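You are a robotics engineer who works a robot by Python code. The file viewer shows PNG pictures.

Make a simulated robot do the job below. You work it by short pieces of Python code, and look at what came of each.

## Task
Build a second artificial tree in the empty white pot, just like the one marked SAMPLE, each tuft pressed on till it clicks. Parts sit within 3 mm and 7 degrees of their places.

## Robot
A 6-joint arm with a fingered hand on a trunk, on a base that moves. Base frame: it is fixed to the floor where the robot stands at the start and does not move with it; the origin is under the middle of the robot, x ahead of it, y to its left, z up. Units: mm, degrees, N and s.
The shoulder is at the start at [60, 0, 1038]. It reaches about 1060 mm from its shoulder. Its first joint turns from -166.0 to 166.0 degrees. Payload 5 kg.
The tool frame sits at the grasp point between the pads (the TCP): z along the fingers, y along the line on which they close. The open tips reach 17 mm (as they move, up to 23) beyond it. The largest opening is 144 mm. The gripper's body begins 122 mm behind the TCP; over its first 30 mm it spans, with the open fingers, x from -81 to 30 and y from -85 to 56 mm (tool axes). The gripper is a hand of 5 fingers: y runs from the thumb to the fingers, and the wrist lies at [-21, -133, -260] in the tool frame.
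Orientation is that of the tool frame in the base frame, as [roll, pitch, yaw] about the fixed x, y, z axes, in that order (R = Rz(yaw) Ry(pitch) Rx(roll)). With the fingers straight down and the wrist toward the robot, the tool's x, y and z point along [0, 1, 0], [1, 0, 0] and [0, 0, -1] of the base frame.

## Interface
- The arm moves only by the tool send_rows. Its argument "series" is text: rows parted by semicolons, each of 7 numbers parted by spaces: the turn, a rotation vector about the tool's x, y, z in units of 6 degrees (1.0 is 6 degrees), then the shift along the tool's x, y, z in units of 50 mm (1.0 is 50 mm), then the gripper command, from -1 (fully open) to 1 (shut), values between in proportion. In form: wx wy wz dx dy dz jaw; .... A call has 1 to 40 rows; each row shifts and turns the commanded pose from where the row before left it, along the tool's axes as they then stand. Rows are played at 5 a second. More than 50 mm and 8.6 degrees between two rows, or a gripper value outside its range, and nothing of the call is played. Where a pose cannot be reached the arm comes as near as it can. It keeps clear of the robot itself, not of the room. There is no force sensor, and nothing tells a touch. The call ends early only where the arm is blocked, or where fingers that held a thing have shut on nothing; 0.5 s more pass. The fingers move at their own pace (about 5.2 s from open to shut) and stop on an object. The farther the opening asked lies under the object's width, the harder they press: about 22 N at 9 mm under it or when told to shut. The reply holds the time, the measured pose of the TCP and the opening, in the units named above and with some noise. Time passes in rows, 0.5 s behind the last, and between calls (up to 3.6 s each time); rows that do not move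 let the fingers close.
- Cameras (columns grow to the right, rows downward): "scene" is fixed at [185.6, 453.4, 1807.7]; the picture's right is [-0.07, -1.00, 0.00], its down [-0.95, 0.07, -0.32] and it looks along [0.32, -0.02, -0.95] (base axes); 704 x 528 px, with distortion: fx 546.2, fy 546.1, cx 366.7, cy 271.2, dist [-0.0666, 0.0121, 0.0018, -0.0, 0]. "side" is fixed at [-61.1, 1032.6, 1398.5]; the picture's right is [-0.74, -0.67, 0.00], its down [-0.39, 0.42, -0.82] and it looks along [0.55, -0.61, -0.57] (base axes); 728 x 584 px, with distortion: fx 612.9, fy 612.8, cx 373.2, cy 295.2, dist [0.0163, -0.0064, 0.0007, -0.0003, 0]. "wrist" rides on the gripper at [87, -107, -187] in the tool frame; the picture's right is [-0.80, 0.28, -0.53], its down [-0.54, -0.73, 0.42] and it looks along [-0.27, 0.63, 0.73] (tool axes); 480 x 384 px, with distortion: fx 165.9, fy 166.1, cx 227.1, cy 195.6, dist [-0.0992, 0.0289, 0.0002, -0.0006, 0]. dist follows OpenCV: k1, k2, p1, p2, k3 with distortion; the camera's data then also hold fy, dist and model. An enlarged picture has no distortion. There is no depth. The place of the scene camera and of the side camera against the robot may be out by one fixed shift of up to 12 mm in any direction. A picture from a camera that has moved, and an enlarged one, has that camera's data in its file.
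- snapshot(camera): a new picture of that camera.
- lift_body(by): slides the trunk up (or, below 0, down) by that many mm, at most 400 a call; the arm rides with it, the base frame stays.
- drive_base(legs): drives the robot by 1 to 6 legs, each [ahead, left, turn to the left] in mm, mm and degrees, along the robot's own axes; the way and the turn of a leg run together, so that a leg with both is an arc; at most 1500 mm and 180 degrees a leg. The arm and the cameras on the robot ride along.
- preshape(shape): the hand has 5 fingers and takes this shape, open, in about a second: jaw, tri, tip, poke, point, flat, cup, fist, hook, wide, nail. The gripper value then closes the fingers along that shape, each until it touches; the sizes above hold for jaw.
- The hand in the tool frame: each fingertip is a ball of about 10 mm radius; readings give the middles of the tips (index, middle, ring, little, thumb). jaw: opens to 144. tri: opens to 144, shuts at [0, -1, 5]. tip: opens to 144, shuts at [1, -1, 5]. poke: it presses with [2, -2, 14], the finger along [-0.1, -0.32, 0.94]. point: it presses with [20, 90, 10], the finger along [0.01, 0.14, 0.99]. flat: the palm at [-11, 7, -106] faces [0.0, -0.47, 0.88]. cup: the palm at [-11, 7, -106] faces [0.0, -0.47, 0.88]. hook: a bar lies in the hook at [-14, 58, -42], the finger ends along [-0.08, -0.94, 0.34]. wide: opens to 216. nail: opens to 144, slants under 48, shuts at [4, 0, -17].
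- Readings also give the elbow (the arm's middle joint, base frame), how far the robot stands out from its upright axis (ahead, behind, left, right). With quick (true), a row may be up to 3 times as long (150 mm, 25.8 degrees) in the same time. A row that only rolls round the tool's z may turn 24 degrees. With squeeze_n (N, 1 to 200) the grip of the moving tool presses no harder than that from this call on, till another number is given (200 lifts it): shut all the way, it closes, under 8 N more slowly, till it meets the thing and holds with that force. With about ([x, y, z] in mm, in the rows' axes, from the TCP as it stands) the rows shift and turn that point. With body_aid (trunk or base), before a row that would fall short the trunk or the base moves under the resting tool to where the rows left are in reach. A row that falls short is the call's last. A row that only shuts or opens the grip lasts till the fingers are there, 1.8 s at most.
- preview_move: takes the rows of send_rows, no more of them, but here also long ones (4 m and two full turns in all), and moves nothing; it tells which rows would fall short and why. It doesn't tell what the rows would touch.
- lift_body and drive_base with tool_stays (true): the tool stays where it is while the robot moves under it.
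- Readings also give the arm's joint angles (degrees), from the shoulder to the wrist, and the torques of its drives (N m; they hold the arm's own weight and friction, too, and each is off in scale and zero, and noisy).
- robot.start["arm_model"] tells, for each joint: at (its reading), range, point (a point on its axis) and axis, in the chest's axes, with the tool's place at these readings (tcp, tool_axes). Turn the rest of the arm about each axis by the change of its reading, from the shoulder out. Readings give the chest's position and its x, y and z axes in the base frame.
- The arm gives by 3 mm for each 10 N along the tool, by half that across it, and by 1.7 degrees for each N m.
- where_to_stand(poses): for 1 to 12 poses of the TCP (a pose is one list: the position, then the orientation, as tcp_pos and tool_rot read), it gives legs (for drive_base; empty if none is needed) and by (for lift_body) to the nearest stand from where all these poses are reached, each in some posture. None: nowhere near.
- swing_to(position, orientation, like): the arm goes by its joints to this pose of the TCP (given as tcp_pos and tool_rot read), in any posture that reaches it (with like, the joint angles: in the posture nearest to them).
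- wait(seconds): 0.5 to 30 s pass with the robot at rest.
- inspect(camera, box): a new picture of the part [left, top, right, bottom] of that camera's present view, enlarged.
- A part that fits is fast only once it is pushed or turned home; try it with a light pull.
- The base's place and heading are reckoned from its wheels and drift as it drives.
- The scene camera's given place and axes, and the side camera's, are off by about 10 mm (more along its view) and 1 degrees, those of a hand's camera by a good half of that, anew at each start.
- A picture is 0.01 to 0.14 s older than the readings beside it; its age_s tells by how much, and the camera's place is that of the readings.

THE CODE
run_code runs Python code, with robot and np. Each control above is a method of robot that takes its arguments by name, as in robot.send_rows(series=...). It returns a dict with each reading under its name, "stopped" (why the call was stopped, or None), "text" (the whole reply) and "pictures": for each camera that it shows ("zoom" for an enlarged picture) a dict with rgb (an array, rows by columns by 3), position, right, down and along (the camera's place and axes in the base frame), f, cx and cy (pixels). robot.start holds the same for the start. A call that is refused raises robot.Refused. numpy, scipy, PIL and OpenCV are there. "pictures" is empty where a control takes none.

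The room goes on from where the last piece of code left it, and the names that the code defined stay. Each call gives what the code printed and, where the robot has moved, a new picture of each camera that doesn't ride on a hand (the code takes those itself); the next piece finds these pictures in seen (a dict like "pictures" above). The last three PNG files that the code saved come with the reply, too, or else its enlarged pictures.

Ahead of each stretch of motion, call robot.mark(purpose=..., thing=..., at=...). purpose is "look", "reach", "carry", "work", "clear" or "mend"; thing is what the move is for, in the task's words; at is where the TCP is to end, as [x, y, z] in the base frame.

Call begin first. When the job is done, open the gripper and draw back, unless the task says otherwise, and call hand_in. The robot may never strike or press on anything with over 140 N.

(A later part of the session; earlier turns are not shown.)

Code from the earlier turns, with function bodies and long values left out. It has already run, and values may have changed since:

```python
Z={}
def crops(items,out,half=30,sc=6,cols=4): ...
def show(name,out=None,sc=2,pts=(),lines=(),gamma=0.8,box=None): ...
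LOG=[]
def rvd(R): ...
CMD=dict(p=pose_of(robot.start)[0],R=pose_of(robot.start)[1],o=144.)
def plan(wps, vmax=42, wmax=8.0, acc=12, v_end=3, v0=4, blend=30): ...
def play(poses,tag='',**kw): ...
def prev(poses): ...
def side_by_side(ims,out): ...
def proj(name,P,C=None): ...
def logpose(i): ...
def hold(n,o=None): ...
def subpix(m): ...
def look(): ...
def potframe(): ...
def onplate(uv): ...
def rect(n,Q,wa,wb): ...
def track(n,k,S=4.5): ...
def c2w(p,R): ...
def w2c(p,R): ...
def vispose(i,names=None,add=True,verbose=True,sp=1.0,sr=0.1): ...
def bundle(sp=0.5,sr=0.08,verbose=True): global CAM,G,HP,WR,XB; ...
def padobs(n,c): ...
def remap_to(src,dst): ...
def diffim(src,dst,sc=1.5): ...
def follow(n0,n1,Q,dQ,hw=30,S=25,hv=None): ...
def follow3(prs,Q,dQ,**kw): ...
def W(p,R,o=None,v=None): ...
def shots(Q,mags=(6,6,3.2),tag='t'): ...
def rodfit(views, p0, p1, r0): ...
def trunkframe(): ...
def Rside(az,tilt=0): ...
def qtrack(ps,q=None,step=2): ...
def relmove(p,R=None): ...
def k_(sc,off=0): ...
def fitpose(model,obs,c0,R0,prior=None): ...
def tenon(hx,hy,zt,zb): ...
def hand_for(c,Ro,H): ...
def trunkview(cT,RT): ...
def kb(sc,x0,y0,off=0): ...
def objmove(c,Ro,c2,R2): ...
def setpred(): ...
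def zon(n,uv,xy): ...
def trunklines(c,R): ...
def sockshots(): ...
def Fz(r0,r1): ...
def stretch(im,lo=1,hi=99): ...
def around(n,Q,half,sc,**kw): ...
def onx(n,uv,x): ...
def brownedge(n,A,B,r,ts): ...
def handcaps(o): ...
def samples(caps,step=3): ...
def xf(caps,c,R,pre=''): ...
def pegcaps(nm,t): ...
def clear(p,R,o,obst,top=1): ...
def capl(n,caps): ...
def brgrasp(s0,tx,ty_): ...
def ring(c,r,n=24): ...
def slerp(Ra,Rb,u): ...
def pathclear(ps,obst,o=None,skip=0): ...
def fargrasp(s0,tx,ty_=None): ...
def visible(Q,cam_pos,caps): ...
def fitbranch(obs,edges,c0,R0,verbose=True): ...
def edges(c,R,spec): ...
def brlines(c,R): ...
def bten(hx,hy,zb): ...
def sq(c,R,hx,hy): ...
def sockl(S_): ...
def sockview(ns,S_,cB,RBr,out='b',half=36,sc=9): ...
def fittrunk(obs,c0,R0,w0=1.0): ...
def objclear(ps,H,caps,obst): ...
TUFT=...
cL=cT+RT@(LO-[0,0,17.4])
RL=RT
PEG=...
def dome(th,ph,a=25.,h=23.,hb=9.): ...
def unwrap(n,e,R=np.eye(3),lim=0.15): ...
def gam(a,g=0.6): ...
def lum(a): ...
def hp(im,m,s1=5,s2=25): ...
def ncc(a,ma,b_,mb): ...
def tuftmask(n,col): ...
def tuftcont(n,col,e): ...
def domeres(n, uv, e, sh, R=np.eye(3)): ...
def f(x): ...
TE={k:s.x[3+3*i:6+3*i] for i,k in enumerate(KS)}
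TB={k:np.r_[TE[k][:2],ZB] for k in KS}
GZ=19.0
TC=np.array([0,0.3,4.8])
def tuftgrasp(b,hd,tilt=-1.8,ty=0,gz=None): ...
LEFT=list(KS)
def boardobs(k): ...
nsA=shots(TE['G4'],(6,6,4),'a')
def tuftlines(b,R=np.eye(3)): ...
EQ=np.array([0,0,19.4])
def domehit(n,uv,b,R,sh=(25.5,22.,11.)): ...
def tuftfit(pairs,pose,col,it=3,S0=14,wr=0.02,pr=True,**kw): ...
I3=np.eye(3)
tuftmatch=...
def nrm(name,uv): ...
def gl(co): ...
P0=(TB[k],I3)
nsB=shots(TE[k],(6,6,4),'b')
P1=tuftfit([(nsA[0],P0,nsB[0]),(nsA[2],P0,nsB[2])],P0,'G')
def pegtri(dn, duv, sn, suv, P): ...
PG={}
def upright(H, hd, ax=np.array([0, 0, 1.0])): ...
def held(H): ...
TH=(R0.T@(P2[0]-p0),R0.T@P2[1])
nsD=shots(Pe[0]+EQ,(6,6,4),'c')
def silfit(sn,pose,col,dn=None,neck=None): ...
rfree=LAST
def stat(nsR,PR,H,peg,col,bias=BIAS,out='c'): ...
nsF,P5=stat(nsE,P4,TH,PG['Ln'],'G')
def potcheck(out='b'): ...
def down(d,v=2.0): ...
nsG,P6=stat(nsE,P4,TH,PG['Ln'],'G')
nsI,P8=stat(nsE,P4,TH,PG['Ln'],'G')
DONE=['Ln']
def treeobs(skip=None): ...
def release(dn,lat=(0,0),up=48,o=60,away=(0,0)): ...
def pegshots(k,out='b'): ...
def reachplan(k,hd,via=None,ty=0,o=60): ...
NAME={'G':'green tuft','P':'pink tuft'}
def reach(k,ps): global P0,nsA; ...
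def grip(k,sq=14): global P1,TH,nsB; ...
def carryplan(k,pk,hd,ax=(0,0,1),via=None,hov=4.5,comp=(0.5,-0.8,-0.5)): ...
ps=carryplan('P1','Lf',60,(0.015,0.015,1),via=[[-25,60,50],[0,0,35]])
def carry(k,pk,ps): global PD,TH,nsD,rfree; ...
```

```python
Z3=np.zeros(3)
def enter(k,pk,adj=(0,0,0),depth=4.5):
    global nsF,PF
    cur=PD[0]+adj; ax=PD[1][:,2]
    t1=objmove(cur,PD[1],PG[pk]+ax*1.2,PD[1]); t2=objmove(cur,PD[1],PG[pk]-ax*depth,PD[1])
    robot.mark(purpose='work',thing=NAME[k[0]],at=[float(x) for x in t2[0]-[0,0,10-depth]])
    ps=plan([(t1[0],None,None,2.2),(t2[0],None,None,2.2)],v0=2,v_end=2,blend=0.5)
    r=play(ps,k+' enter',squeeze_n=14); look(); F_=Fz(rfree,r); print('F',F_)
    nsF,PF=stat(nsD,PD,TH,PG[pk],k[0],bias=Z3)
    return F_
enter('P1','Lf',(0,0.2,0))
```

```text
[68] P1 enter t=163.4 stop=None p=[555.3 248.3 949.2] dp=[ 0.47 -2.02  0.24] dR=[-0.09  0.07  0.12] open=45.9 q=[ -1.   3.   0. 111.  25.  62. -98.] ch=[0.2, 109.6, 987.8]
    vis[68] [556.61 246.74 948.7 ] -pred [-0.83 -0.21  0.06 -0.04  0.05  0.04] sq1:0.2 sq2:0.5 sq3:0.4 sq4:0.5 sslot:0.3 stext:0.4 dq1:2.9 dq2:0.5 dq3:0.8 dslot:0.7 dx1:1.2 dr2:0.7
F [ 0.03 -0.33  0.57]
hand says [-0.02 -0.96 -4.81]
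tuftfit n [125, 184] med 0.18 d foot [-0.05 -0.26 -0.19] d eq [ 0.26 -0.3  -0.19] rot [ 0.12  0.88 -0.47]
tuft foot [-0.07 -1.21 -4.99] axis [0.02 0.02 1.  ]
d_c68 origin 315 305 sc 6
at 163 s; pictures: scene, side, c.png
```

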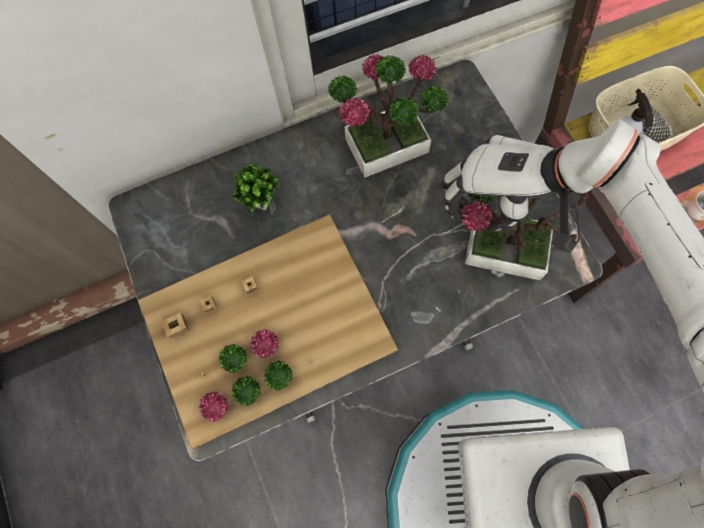

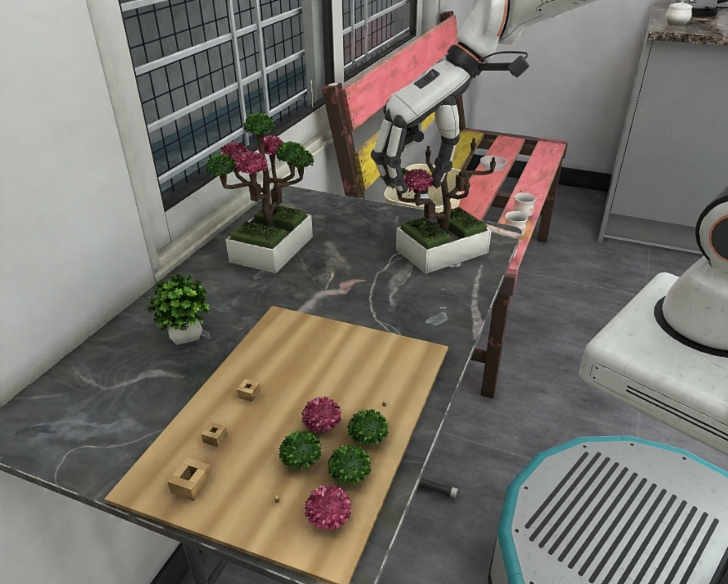

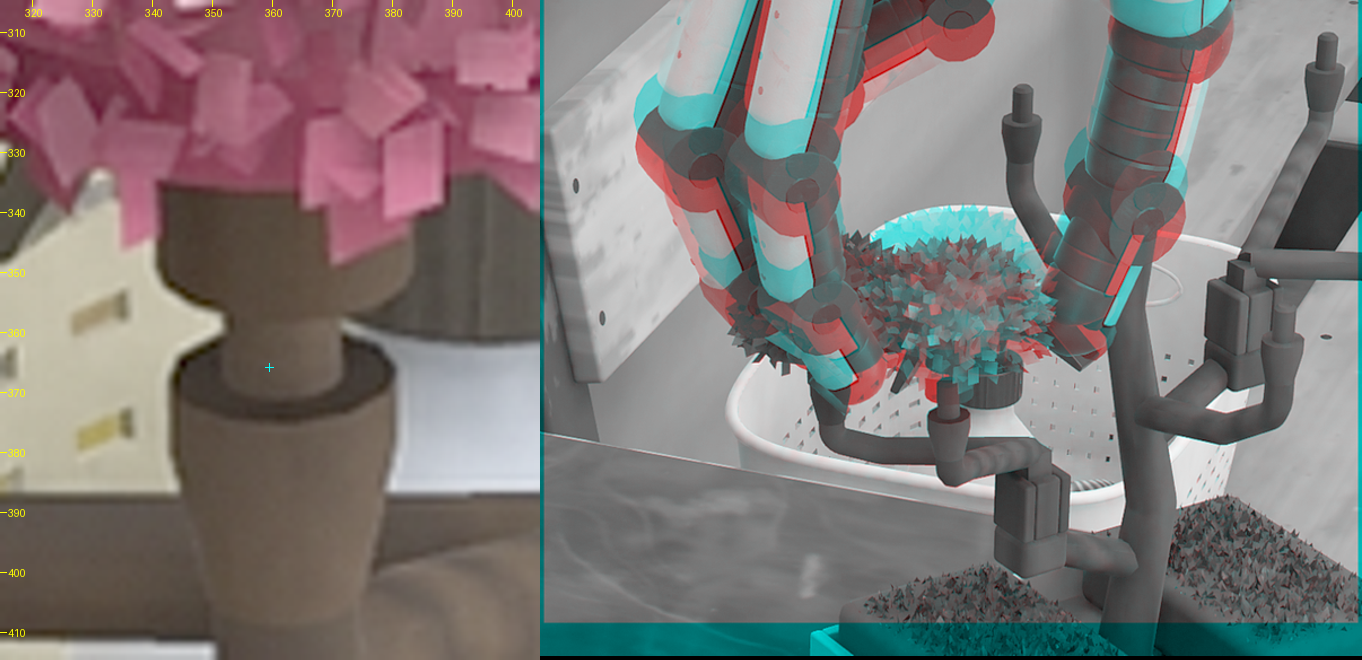

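```python
def press(k,pk,extra=5.8,lat=(0,0)):
    global nsG,PGp,zfree
    gap=(PF[0]-PG[pk])[2]+10; zfree=CMD['p'][2]-gap
    r=play(down([lat[0],lat[1],-(gap+extra)],2.4),k+' press',squeeze_n=14); look(); print('F',Fz(rfree,r))
    nsG,PGp=stat(nsF,PF,TH,PG[pk],k[0],bias=Z3); potcheck()
press('P1','Lf',lat=(-0.2,0.5))
```

```text
[69] P1 press t=164.5 stop=None p=[554.2 247.5 940.4] dp=[-0.42 -3.34  2.25] dR=[-0.27  0.17  0.02] open=45.6 q=[ -1.   3.   0. 112.  26.  61. -98.] ch=[-0.0, 109.7, 987.9]
    vis[69] [556.53 247.3  940.41] -pred [-0.71 -0.15  2.58 -0.05  0.03  0.02] sq1:0.2 sq2:0.6 sq3:0.4 sq4:0.5 sslot:0.4 stext:0.4 dq1:2.8 dq2:0.4 dq3:0.9 dslot:0.7 dx1:1.0 dr2:0.7
F [-0.94  0.74  5.09]
hand says [ -0.1  -0.4 -13.1]
tuftfit n [127, 179] med 0.13 d foot [ 0.13 -0.34 -0.  ] d eq [ 0.24 -0.04 -0.01] rot [-0.88  0.3  -0.81]
tuft foot [  0.03  -0.74 -13.1 ] axis [0.01 0.04 1.  ]
d_c69 origin 315 279 sc 6
at 165 s; pictures: scene, side, c.png, b.png
```

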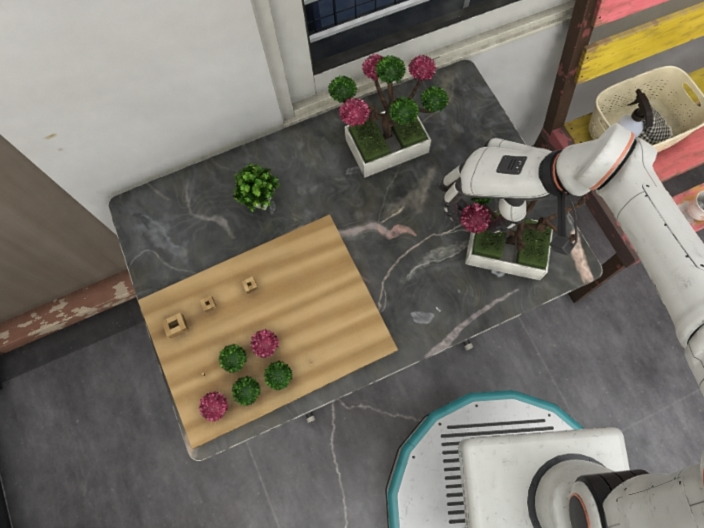

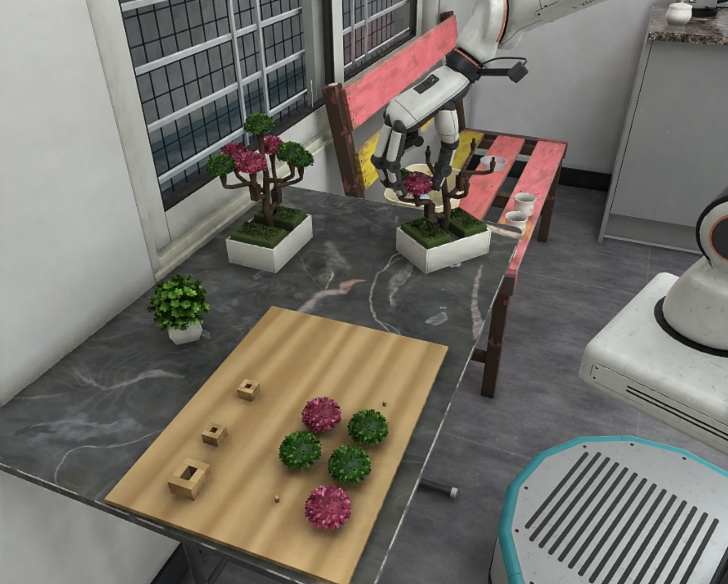

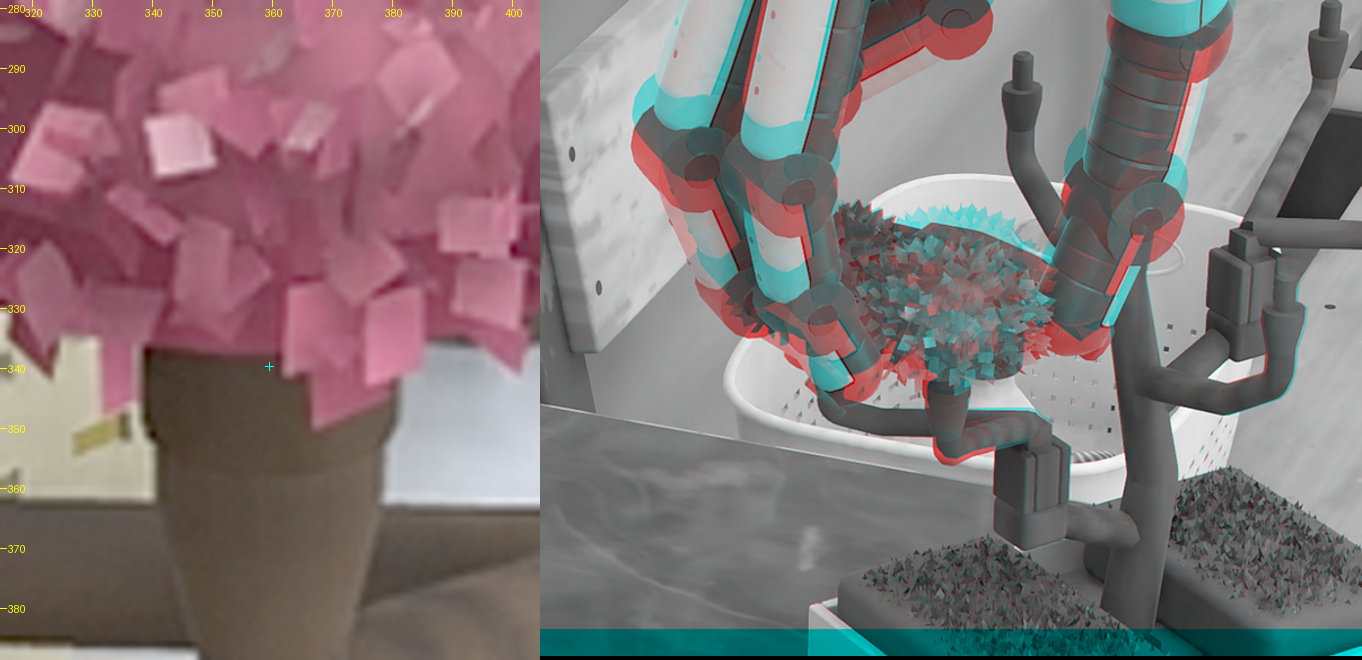

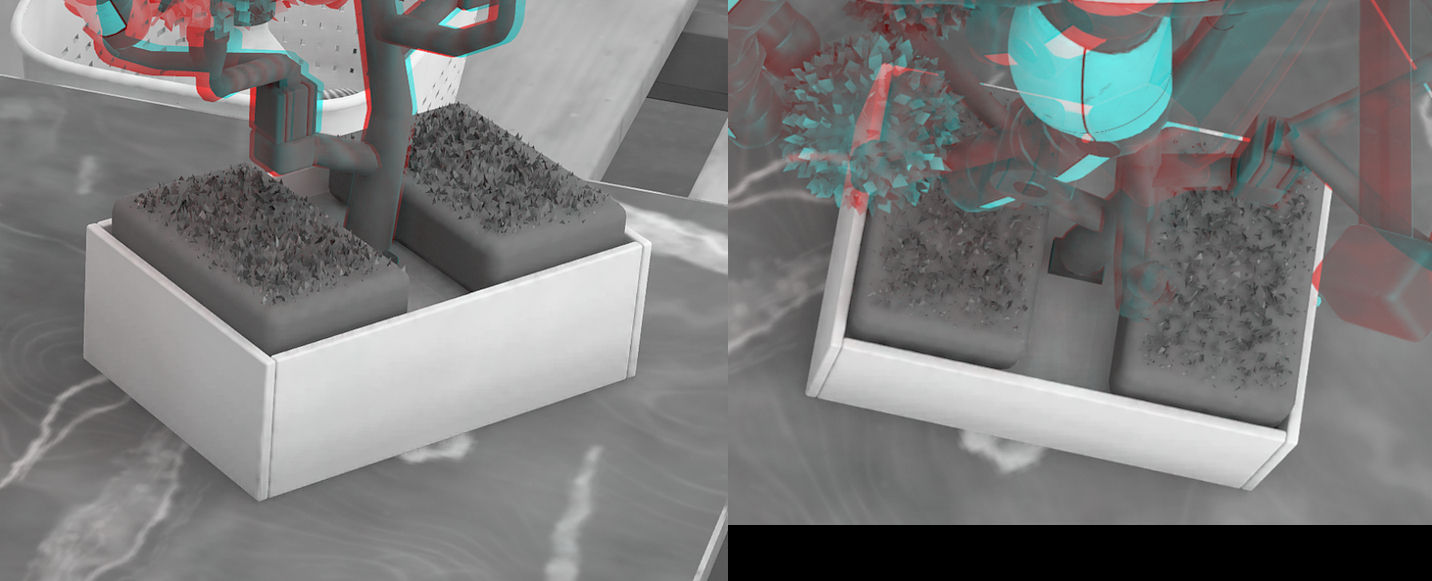

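```python
def pull(k,pk,up=2.2,lat=(0,0)):
    global nsI,PI_
    r=play(down([lat[0],lat[1],zfree+up-CMD['p'][2]],3),k+' pull',squeeze_n=14); look(); print('F',Fz(rfree,r))
    nsI,PI_=stat(nsG,PGp,TH,PG[pk],k[0],bias=Z3); potcheck()
pull('P1','Lf')
```

```text
[70] P1 pull t=166.0 stop=None p=[555.4 247.7 947. ] dp=[ 0.77 -3.13  0.85] dR=[-0.4   0.13  0.02] open=45.1 q=[ -1.   3.   0. 111.  25.  62. -97.] ch=[0.2, 109.5, 987.8]
    vis[70] [557.14 247.14 945.98] -pred [-0.1  -0.31  0.16 -0.03  0.05 -0.  ] sq1:0.3 sq2:0.3 sq3:0.3 sq4:0.6 sslot:0.3 stext:0.4 dq1:2.5 dq2:0.6 dq3:0.6 dslot:0.6 dx1:1.0 dr2:1.0
F [-0.26 -1.88 -0.03]
hand says [ 0.51 -0.56 -7.52]
tuftfit n [132, 183] med 0.09 d foot [-0.35 -0.71 -0.43] d eq [ 0.09 -0.69 -0.44] rot [-0.06  1.29 -0.74]
tuft foot [ 0.15 -1.27 -7.95] axis [0.03 0.03 1.  ]
d_c70 origin 315 296 sc 6
at 166 s; pictures: scene, side, c.png, b.png
```

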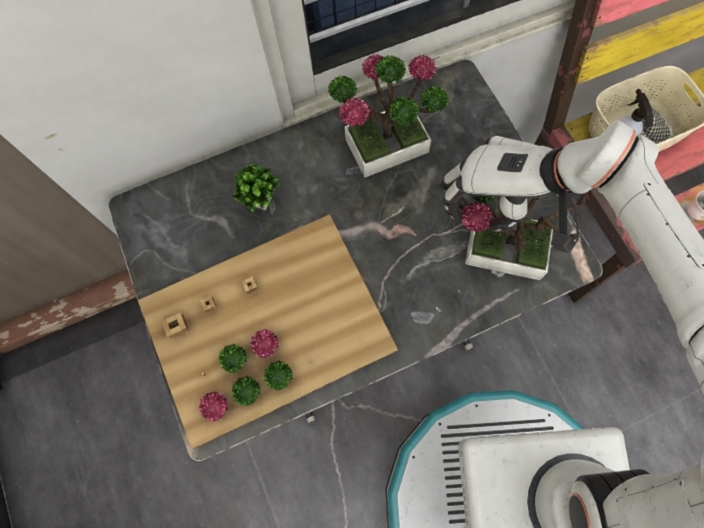

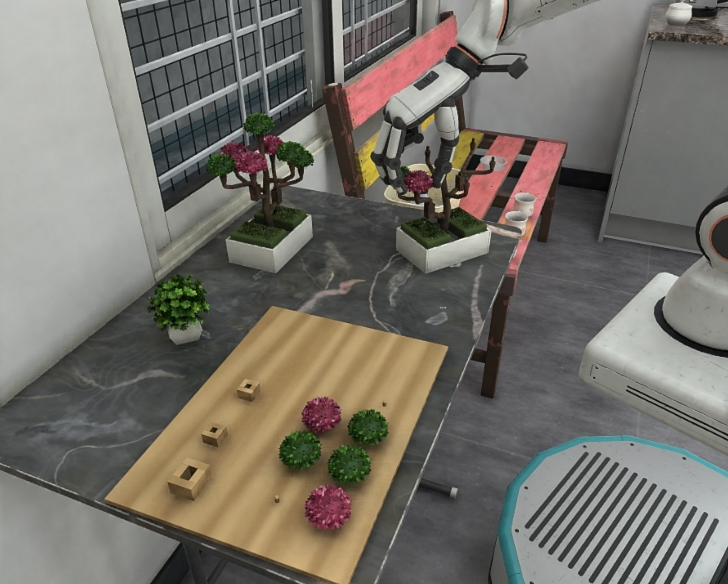

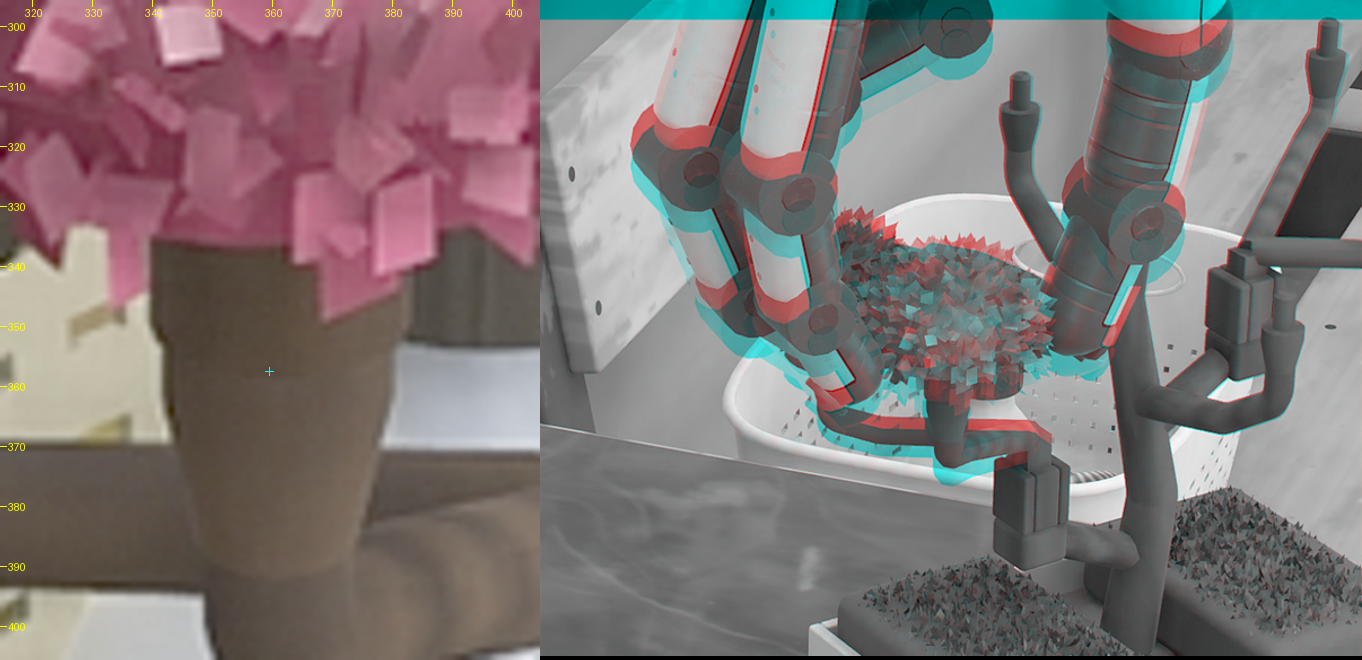

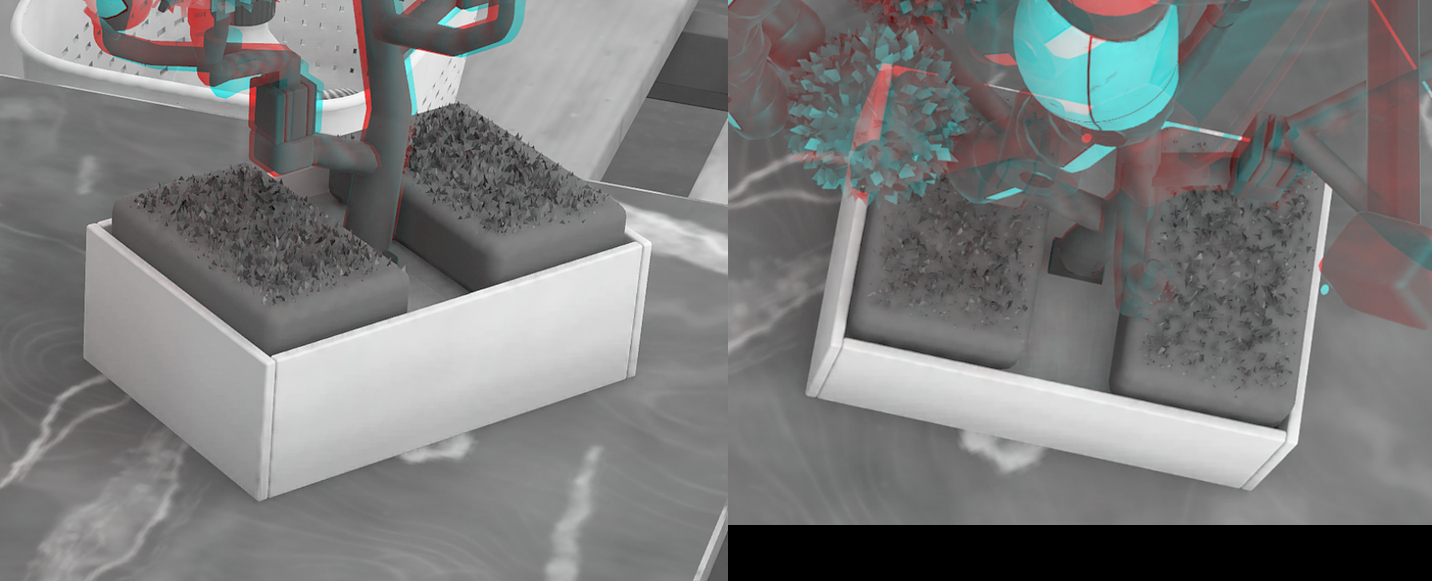

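```python
Pa=P6; Pb=tuftfit([('d_c61',Pa,'d_c63'),('s_c61',Pa,'s_c63')],P8,'G')
print('tuft turn',rvd(Pb[1]@Pa[1].T))
for nm,Q in [('Lf collar',PEG['Lf']+[0,0,-12]),('fork',cL+[0,0,24]+RL@np.array([8,0,2])),('Ln bend',PEG['Ln']+[0,0,-27])]:
    pred=Pb[0]+Pb[1]@Pa[1].T@(Q-Pa[0])
    for c in 'ds':
        o=follow(c+'_c61',c+'_c63',Q,pred-Q,hw=22,S=12)
        print(nm,c,'moved',pred-Q,'obs',o,'pred',proj(c+'_c63',pred))
Q=PEG['Lf']; pred=Pb[0]+Pb[1]@Pa[1].T@(Q-Pa[0])
crops([('d_c61',proj('d_c61',Q)),('d_c63',proj('d_c63',pred)),('s_c61',proj('s_c61',Q)),('s_c63',proj('s_c63',pred))],'a')
```

```text
tuftfit n [116, 165] med 0.11 d foot [-0.    0.01  0.01] d eq [-0.    0.01  0.01] rot [-0.01 -0.01  0.01]
tuft turn [-0.64  1.38 -0.05]
Lf collar d moved [-0.51 -0.87  6.24] obs (array([468.68, 383.16]), np.float32(0.76713824)) pred [467.64 378.88]
Lf collar s moved [-0.51 -0.87  6.24] obs (array([299.74, 454.7 ]), np.float32(0.7666834)) pred [299.21 453.1 ]
fork d moved [-1.33 -1.25  6.36] obs (array([519.63, 406.51]), np.float32(0.92146903)) pred [521.33 402.9 ]
fork s moved [-1.33 -1.25  6.36] obs (array([434.5 , 431.25]), np.float32(0.83272105)) pred [436.27 430.68]
Ln bend d moved [-1.29 -1.28  5.01] obs (array([359.66, 390.17]), np.float32(0.91673434)) pred [361.41 390.95]
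Ln bend s moved [-1.29 -1.28  5.01] obs (array([328.84, 309.14]), np.float32(0.9348486)) pred [330.3 312.8]
at 166 s; pictures: a.png
```

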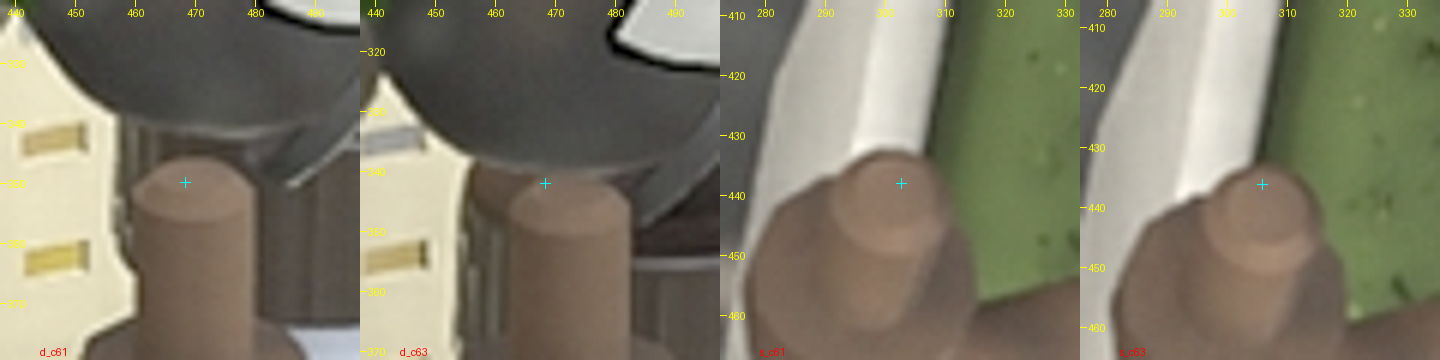

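```python
def edgescan(n,v0,v1,u0=332,u1=392):
    g=lum(Z[n]['rgb']); out=[]
    for v in range(v0,v1,2):
        row=g[v:v+2,u0:u1].mean(0); d=np.gradient(row)
        def pk(dd,off):
            i=np.argmax(dd); 
            if i==0 or i==len(dd)-1: return np.nan
            return off+i+0.5*(dd[i-1]-dd[i+1])/(dd[i-1]-2*dd[i]+dd[i+1])
        l=pk(-d[5:22],u0+5); r_=pk(d[38:55],u0+38); out.append((v,round(l,1),round(r_,1),round((l+r_)/2,2),round(r_-l,1)))
    print(n,' '.join('%d:%.2f/%.1f'%(o[0],o[3],o[4]) for o in out))
edgescan('d_c60',338,374); edgescan('d_c61',336,368); edgescan('d_c62',334,364); edgescan('d_c63',334,364)
side_by_side([show(n,False,sc=7,gamma=0.45,box=(335,325,390,375)) for n in ['d_c61','d_c62','d_c63','d_c70']],'a')
```

```text
d_c60 338:361.20/40.6 340:361.05/40.5 342:360.96/40.6 344:360.82/40.6 346:360.77/40.5 348:360.83/40.2 350:361.09/37.6 352:360.76/34.9 354:359.51/34.4 356:359.67/36.5 358:359.54/36.5 360:359.51/36.5 362:359.49/36.5 364:359.36/36.7 366:359.37/36.7 368:359.34/36.4 370:359.35/35.2 372:359.20/34.3
d_c61 336:361.58/40.3 338:361.67/40.4 340:361.61/40.5 342:361.50/40.7 344:361.35/40.4 346:361.34/40.4 348:361.52/39.4 350:361.40/36.7 352:361.22/36.4 354:361.24/36.4 356:361.24/36.4 358:361.31/36.2 360:360.99/35.5 362:360.69/35.3 364:361.31/33.3 366:361.32/32.3
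d_c62 334:361.06/40.1 336:361.51/41.0 338:361.51/41.0 340:361.08/40.2 342:360.97/40.2 344:360.96/40.1 346:360.94/37.6 348:361.07/36.5 350:361.08/36.5 352:361.08/36.5 354:361.06/36.3 356:361.00/35.7 358:360.95/34.4 360:361.10/33.7 362:361.31/32.8
d_c63 334:363.02/40.4 336:362.98/40.4 338:362.99/40.4 340:363.00/40.4 342:363.00/40.4 344:362.91/40.1 346:362.83/37.3 348:362.97/36.2 350:362.98/36.3 352:362.94/36.2 354:362.91/36.1 356:362.84/35.7 358:362.79/34.7 360:362.87/33.8 362:362.83/32.6
at 166 s; pictures: a.png
```

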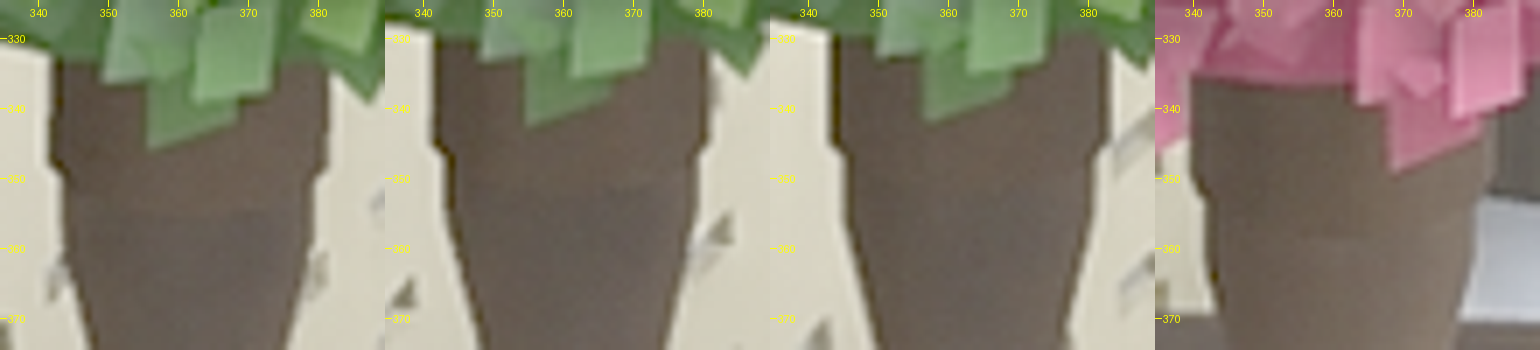

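```python
def leave(k,pk,dn,lat=(0,0),away=(0,0),up=48,o=59,go=True):
    if pk not in DONE: DONE.append(pk); LEFT.remove(k)
    ps=release(dn,lat,up=up,o=o,away=away)
    pathclear([q for q in ps if q[2]>30],treeobs(pk))
    if not go: return ps
    robot.mark(purpose='clear',thing=NAME[k[0]],at=[float(x) for x in ps[-1][0]])
    play(ps,'leave '+k); look()
leave('P1','Lf',4.0,away=(-5,10))
pegshots('tn')
ob=[o for o in treeobs() if np.linalg.norm((np.array(o[1])-PEG['tn'])[:2])>3]
for ty in [-20,-15,-10,0,10]:
    print(ty,[(hd,clear(*tuftgrasp(PEG['tn']-[0,0,14],hd,ty=ty),59,ob)[0]) for hd in range(20,126,10)], tuftgrasp(PEG['tn'],70,ty=ty)[1][:,2])
```

```text
[(0, 22.7, 'th0', 'Lfarpeg'), (1, 25.6, 'th0', 'Lfarpeg'), (2, 34.1, 'th0', 'Lfarpeg')]
[71] leave P1 t=168.8 stop=None p=[548.7 257.8 988.8] dp=[-0.92 -3.03 -1.35] dR=[-0.23  0.03  0.02] open=59.1 q=[ -2.   0.   0. 108.  21.  66. -93.] ch=[0.1, 109.6, 987.8]
    vis[71] [550.59 257.58 989.84] -pred [-1.61  0.08  0.03 -0.04  0.02  0.03] sq1:0.4 sq2:0.5 sq3:0.3 sq4:0.6 sslot:0.3 stext:0.4 dq1:3.0 dq2:0.3 dslot:0.6 dx1:1.2 dr2:0.9
d_tn71 origin 323 251 sc 8
s_tn71 origin 307 223 sc 8
-20 [(20, 10.7), (30, 11.0), (40, 11.2), (50, 14.6), (60, 13.7), (70, 15.1), (80, 18.4), (90, 21.9), (100, 24.1), (110, 24.4), (120, 23.7)] [ 0.33 -0.09 -0.94]
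-15 [(20, 10.4), (30, 11.2), (40, 10.6), (50, 9.5), (60, 12.0), (70, 14.2), (80, 17.6), (90, 20.0), (100, 20.6), (110, 22.9), (120, 23.7)] [ 0.25 -0.06 -0.97]
-10 [(20, 8.0), (30, 6.2), (40, 6.0), (50, 3.0), (60, 5.3), (70, 8.8), (80, 11.5), (90, 13.1), (100, 14.6), (110, 18.5), (120, 23.7)] [ 0.17 -0.03 -0.98]
0 [(20, 5.8), (30, -0.9), (40, -3.3), (50, -5.5), (60, -6.7), (70, -4.6), (80, -2.0), (90, 0.0), (100, 5.4), (110, 13.5), (120, 22.5)] [ 0.01  0.03 -1.  ]
10 [(20, 5.5), (30, -3.7), (40, -12.0), (50, -10.3), (60, -6.1), (70, -7.2), (80, -8.2), (90, -5.1), (100, 4.6), (110, 12.9), (120, 17.8)] [-0.15  0.09 -0.98]
at 169 s; pictures: scene, side, b.png, a.png
```

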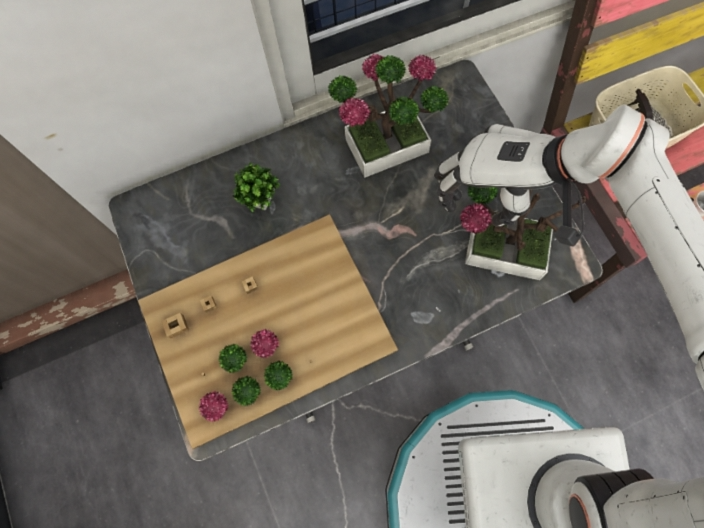

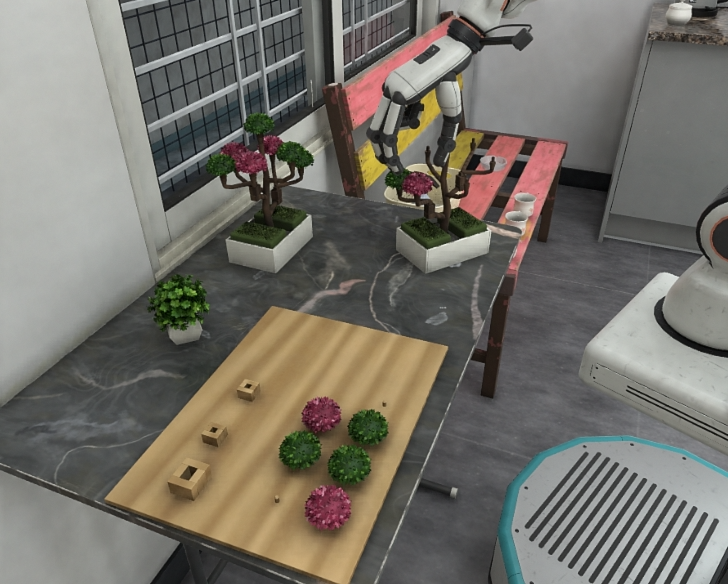

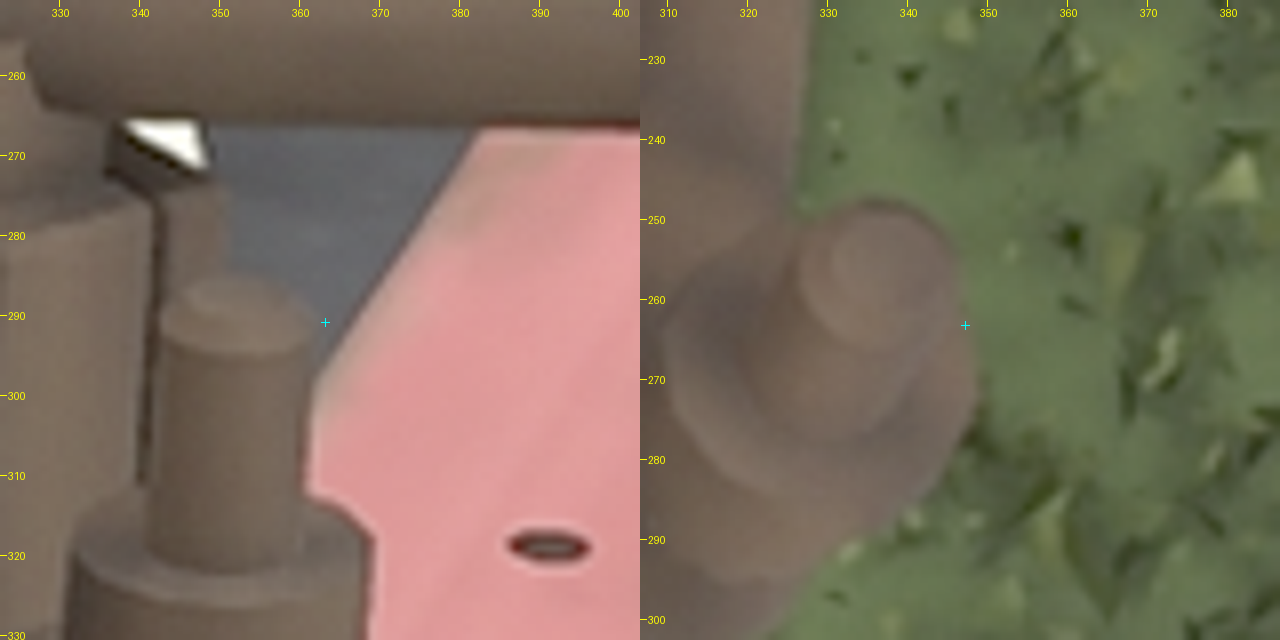

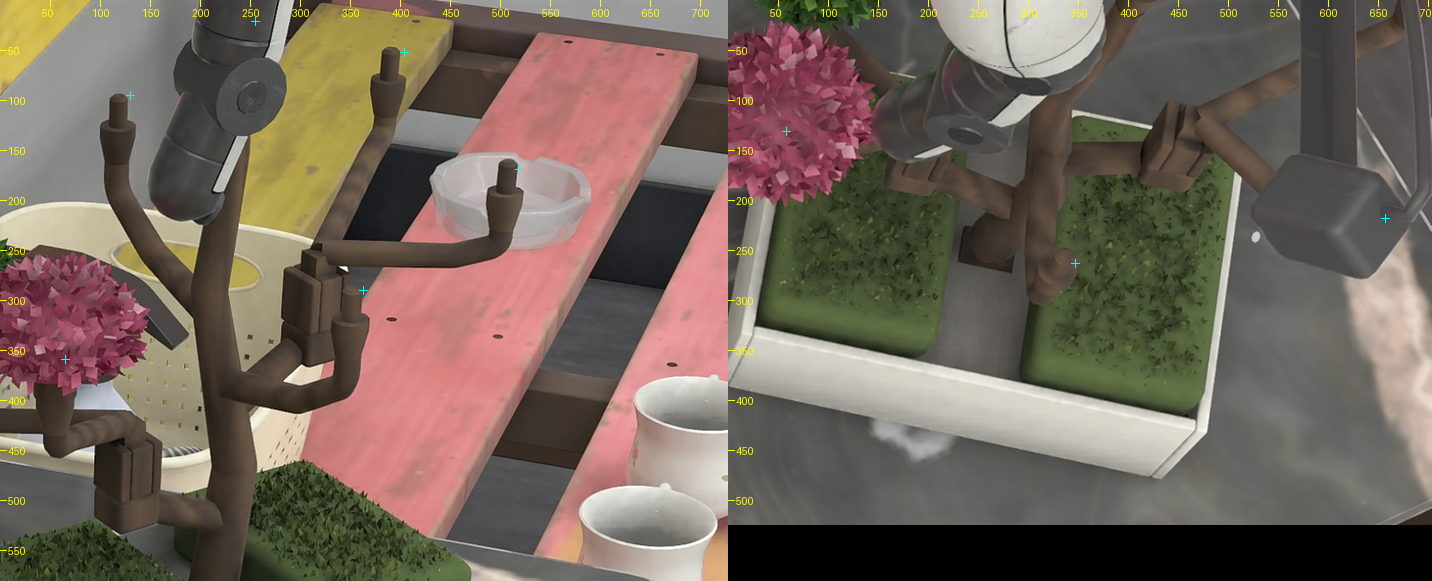

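```python
PG['tn']=pegtri('d_tn71',(352.3,284.5),'s_tn71',(336.2,256.7),PEG['tn'])
print([(hd,clear(*tuftgrasp(TB['P2'],hd,ty=-14),60,boardobs('P2'))[0]) for hd in range(40,96,5)])
p0,_=logpose(len(LOG)-1)
ps=reachplan('P2',64,via=[p0+[-30,60,10]],ty=-14); qtrack(ps)
```

```text
peg [502.66 171.49 944.79] err 0.02 d [2.   3.09 1.62]
[(40, 30.5), (45, 27.1), (50, 23.6), (55, 20.0), (60, 16.4), (65, 12.8), (70, 9.2), (75, 5.6), (80, 2.1), (85, -1.3), (90, -4.5), (95, -7.5)]
19 every row is in reach
fingertips at the last pose, as now bent (base frame): [[277.0, 786.0, 784.0], [299.0, 776.0, 789.0], [278.0, 728.0, 876.0], [289.0, 721.0, 888.0], [253.0, 709.0, 786.0]]
[(0, 24.1, 'th0', 'Lftu0'), (1, 33.4, 'th0', 'Lftu0'), (16, 19.6, 'th0', 'G2tu3'), (17, 12.8, 'th0', 'G2tu3'), (18, 12.4, 'th0', 'G2tu3')]
0 [543. 274. 992.] [ -5.  -1. 110.  21.  64. -90.] 0.0 dq 3.0 wrist [ 493.  144. 1250.]
2 [514. 328. 997.] [-14.  -6. 114.  20.  57. -81.] 0.0 dq 6.0 wrist [ 456.  202. 1255.]
4 [475. 395. 980.] [-26.  -9. 119.  18.  45. -67.] 0.0 dq 7.0 wrist [ 410.  273. 1237.]
6 [436. 462. 961.] [-38.  -8. 121.  10.  35. -48.] 0.0 dq 10.0 wrist [ 364.  343. 1218.]
8 [397. 530. 942.] [-50.  -4. 120.  -5.  29. -24.] 0.0 dq 13.0 wrist [ 318.  413. 1199.]
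10 [358. 597. 923.] [-61.   2. 117. -25.  27.   2.] 0.0 dq 13.0 wrist [ 272.  483. 1179.]
12 [319. 664. 905.] [-70.  10. 110. -41.  30.  21.] 0.0 dq 8.0 wrist [ 226.  553. 1159.]
14 [282. 727. 880.] [-77.  19. 102. -51.  34.  32.] 0.0 dq 5.0 wrist [ 183.  619. 1133.]
16 [270. 749. 819.] [-79.  26. 100. -60.  30.  45.] 0.0 dq 6.0 wrist [ 170.  640. 1072.]
18 [270. 749. 792.] [-79.  29. 101. -65.  28.  51.] 0.0 dq 2.0 wrist [ 170.  641. 1045.]
at 169 s; pictures: scene, side
```

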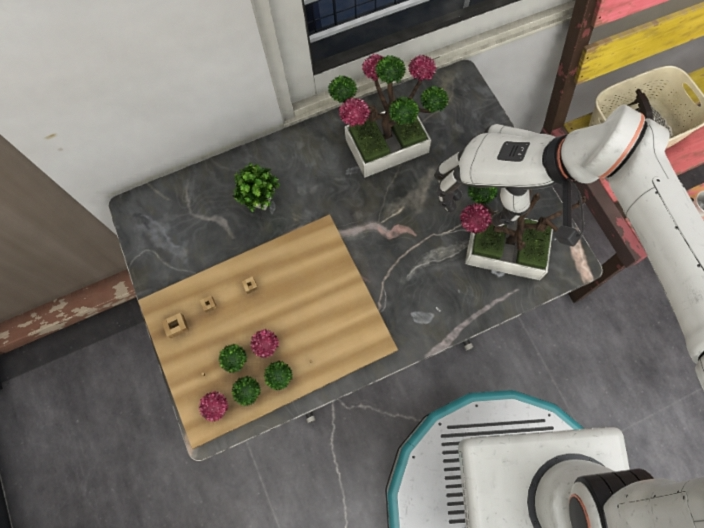

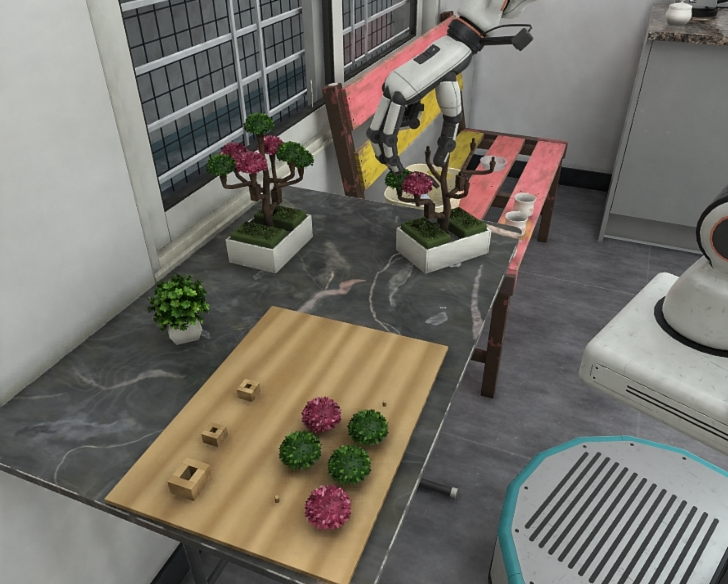

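```python
reach('P2',ps)
```

```text
[72] at P2 t=173.7 stop=None p=[269.2 744.8 792.3] dp=[-0.97 -4.13  0.37] dR=[-0.08 -0.17 -0.24] open=59.7 q=[-78.  28.   0. 103. -66.  28.  53.] ch=[-0.2, 111.1, 986.8]
    vis[72] [270.21 743.43 791.67] -pred [-2.71 -1.93  0.93  0.09 -0.09 -0.07] sq1:2.7 sq2:1.0 sq3:2.2 sq4:0.9 sslot:0.5 stext:0.4 dq1:0.8 dq2:1.0 dq3:0.9 dq4:1.2 dslot:0.7 dtext:0.8 dr1:8.8 dr2:3.5
tuft in tool [-0.3   2.98  5.51]
moved px 421 [0.08 0.06]
at 174 s; pictures: scene, side, c.png
```

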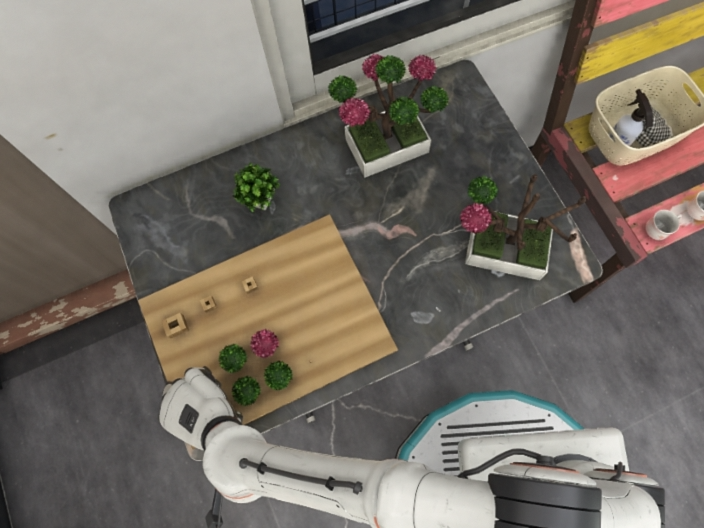

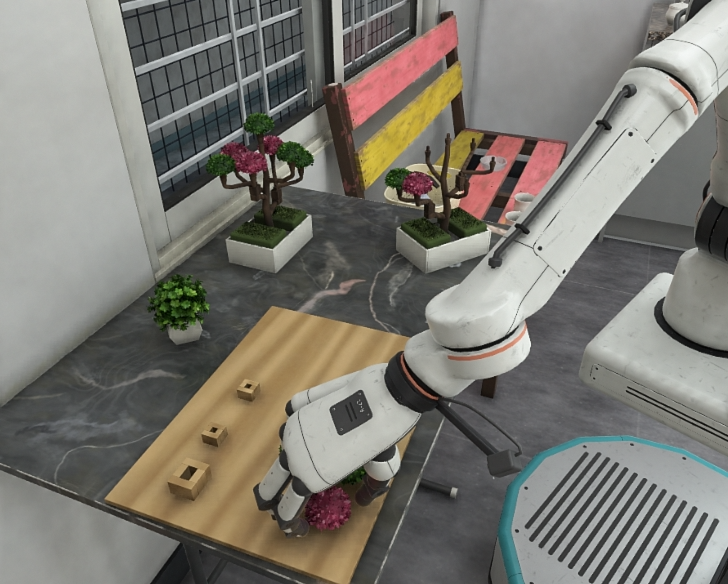

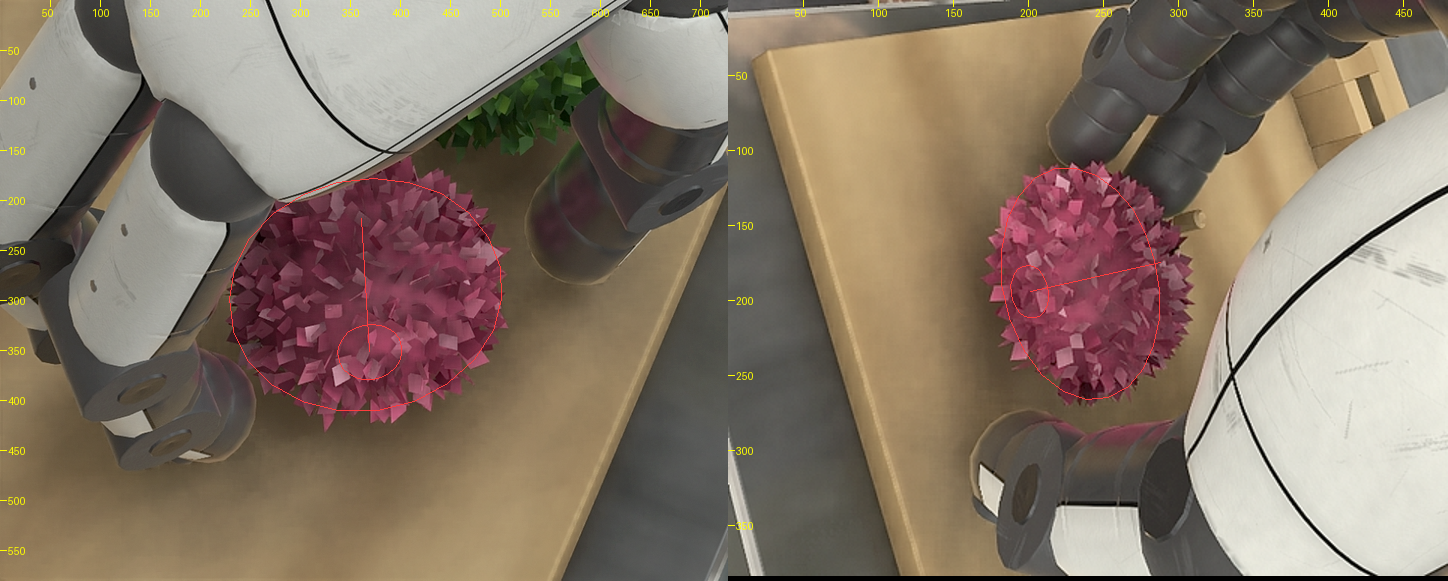

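```python
grip('P2')
ps=carryplan('P2','tn',72,(0.012,0.018,1),via=[[-45,55,55],[-8,2,32],[0,0,12]],comp=(0.8,-0.4,-0.4))
```

```text
[73] grip P2 t=175.6 stop=None p=[271.6 747.5 792.6] dp=[-0.18 -3.66  0.67] dR=[-0.08 -0.17 -0.24] open=47.3 q=[-78.  28.   0. 102. -65.  28.  52.] ch=[-0.2, 111.2, 986.8]
    vis[73] [271.58 746.13 790.66] -pred [-2.95 -1.46 -0.08  0.1  -0.16 -0.1 ] sq1:2.7 sq2:1.2 sq3:2.3 sq4:1.1 sslot:0.7 stext:0.5 dq1:0.7 dq2:0.8 dq3:0.6 dq4:0.9 dslot:0.5 dtext:0.6 dr2:3.1
tuftfit n [438, 112] med 0.1 d foot [-0.16  0.45  0.75] d eq [0.12 0.04 0.74] rot [ 1.23  0.83 -0.08]
TH [ 4.26 -0.3  22.05]
23 every row is in reach
fingertips at the last pose, as now bent (base frame): [[498.0, 206.0, 964.0], [521.0, 199.0, 970.0], [505.0, 159.0, 1066.0], [518.0, 155.0, 1078.0], [489.0, 139.0, 968.0]]
[(0, 12.7, 'th0', 'G2tu3'), (1, 13.8, 'th0', 'G2tu3'), (2, 19.1, 'th0', 'G2tu3'), (21, 30.5, 'mid0', 'Lftu1'), (22, 25.1, 'mid0', 'Lftu1')]
[(0, 17.8, 'tu2', 'G2tu2'), (1, 18.9, 'tu2', 'G2tu2'), (2, 23.5, 'tu3', 'G2tu2'), (3, 37.5, 'tu3', 'G2tu2'), (4, 48.2, 'tu3', 'G2tu2'), (5, 48.6, 'neck', 'G2tu3'), (19, 51.7, 'neck', 'nearpeg'), (20, 30.3, 'neck', 'nearpeg'), (21, 12.3, 'neck', 'nearpeg'), (22, 4.1, 'neck', 'nearpeg')]
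at 176 s; pictures: scene, side, a.png
```

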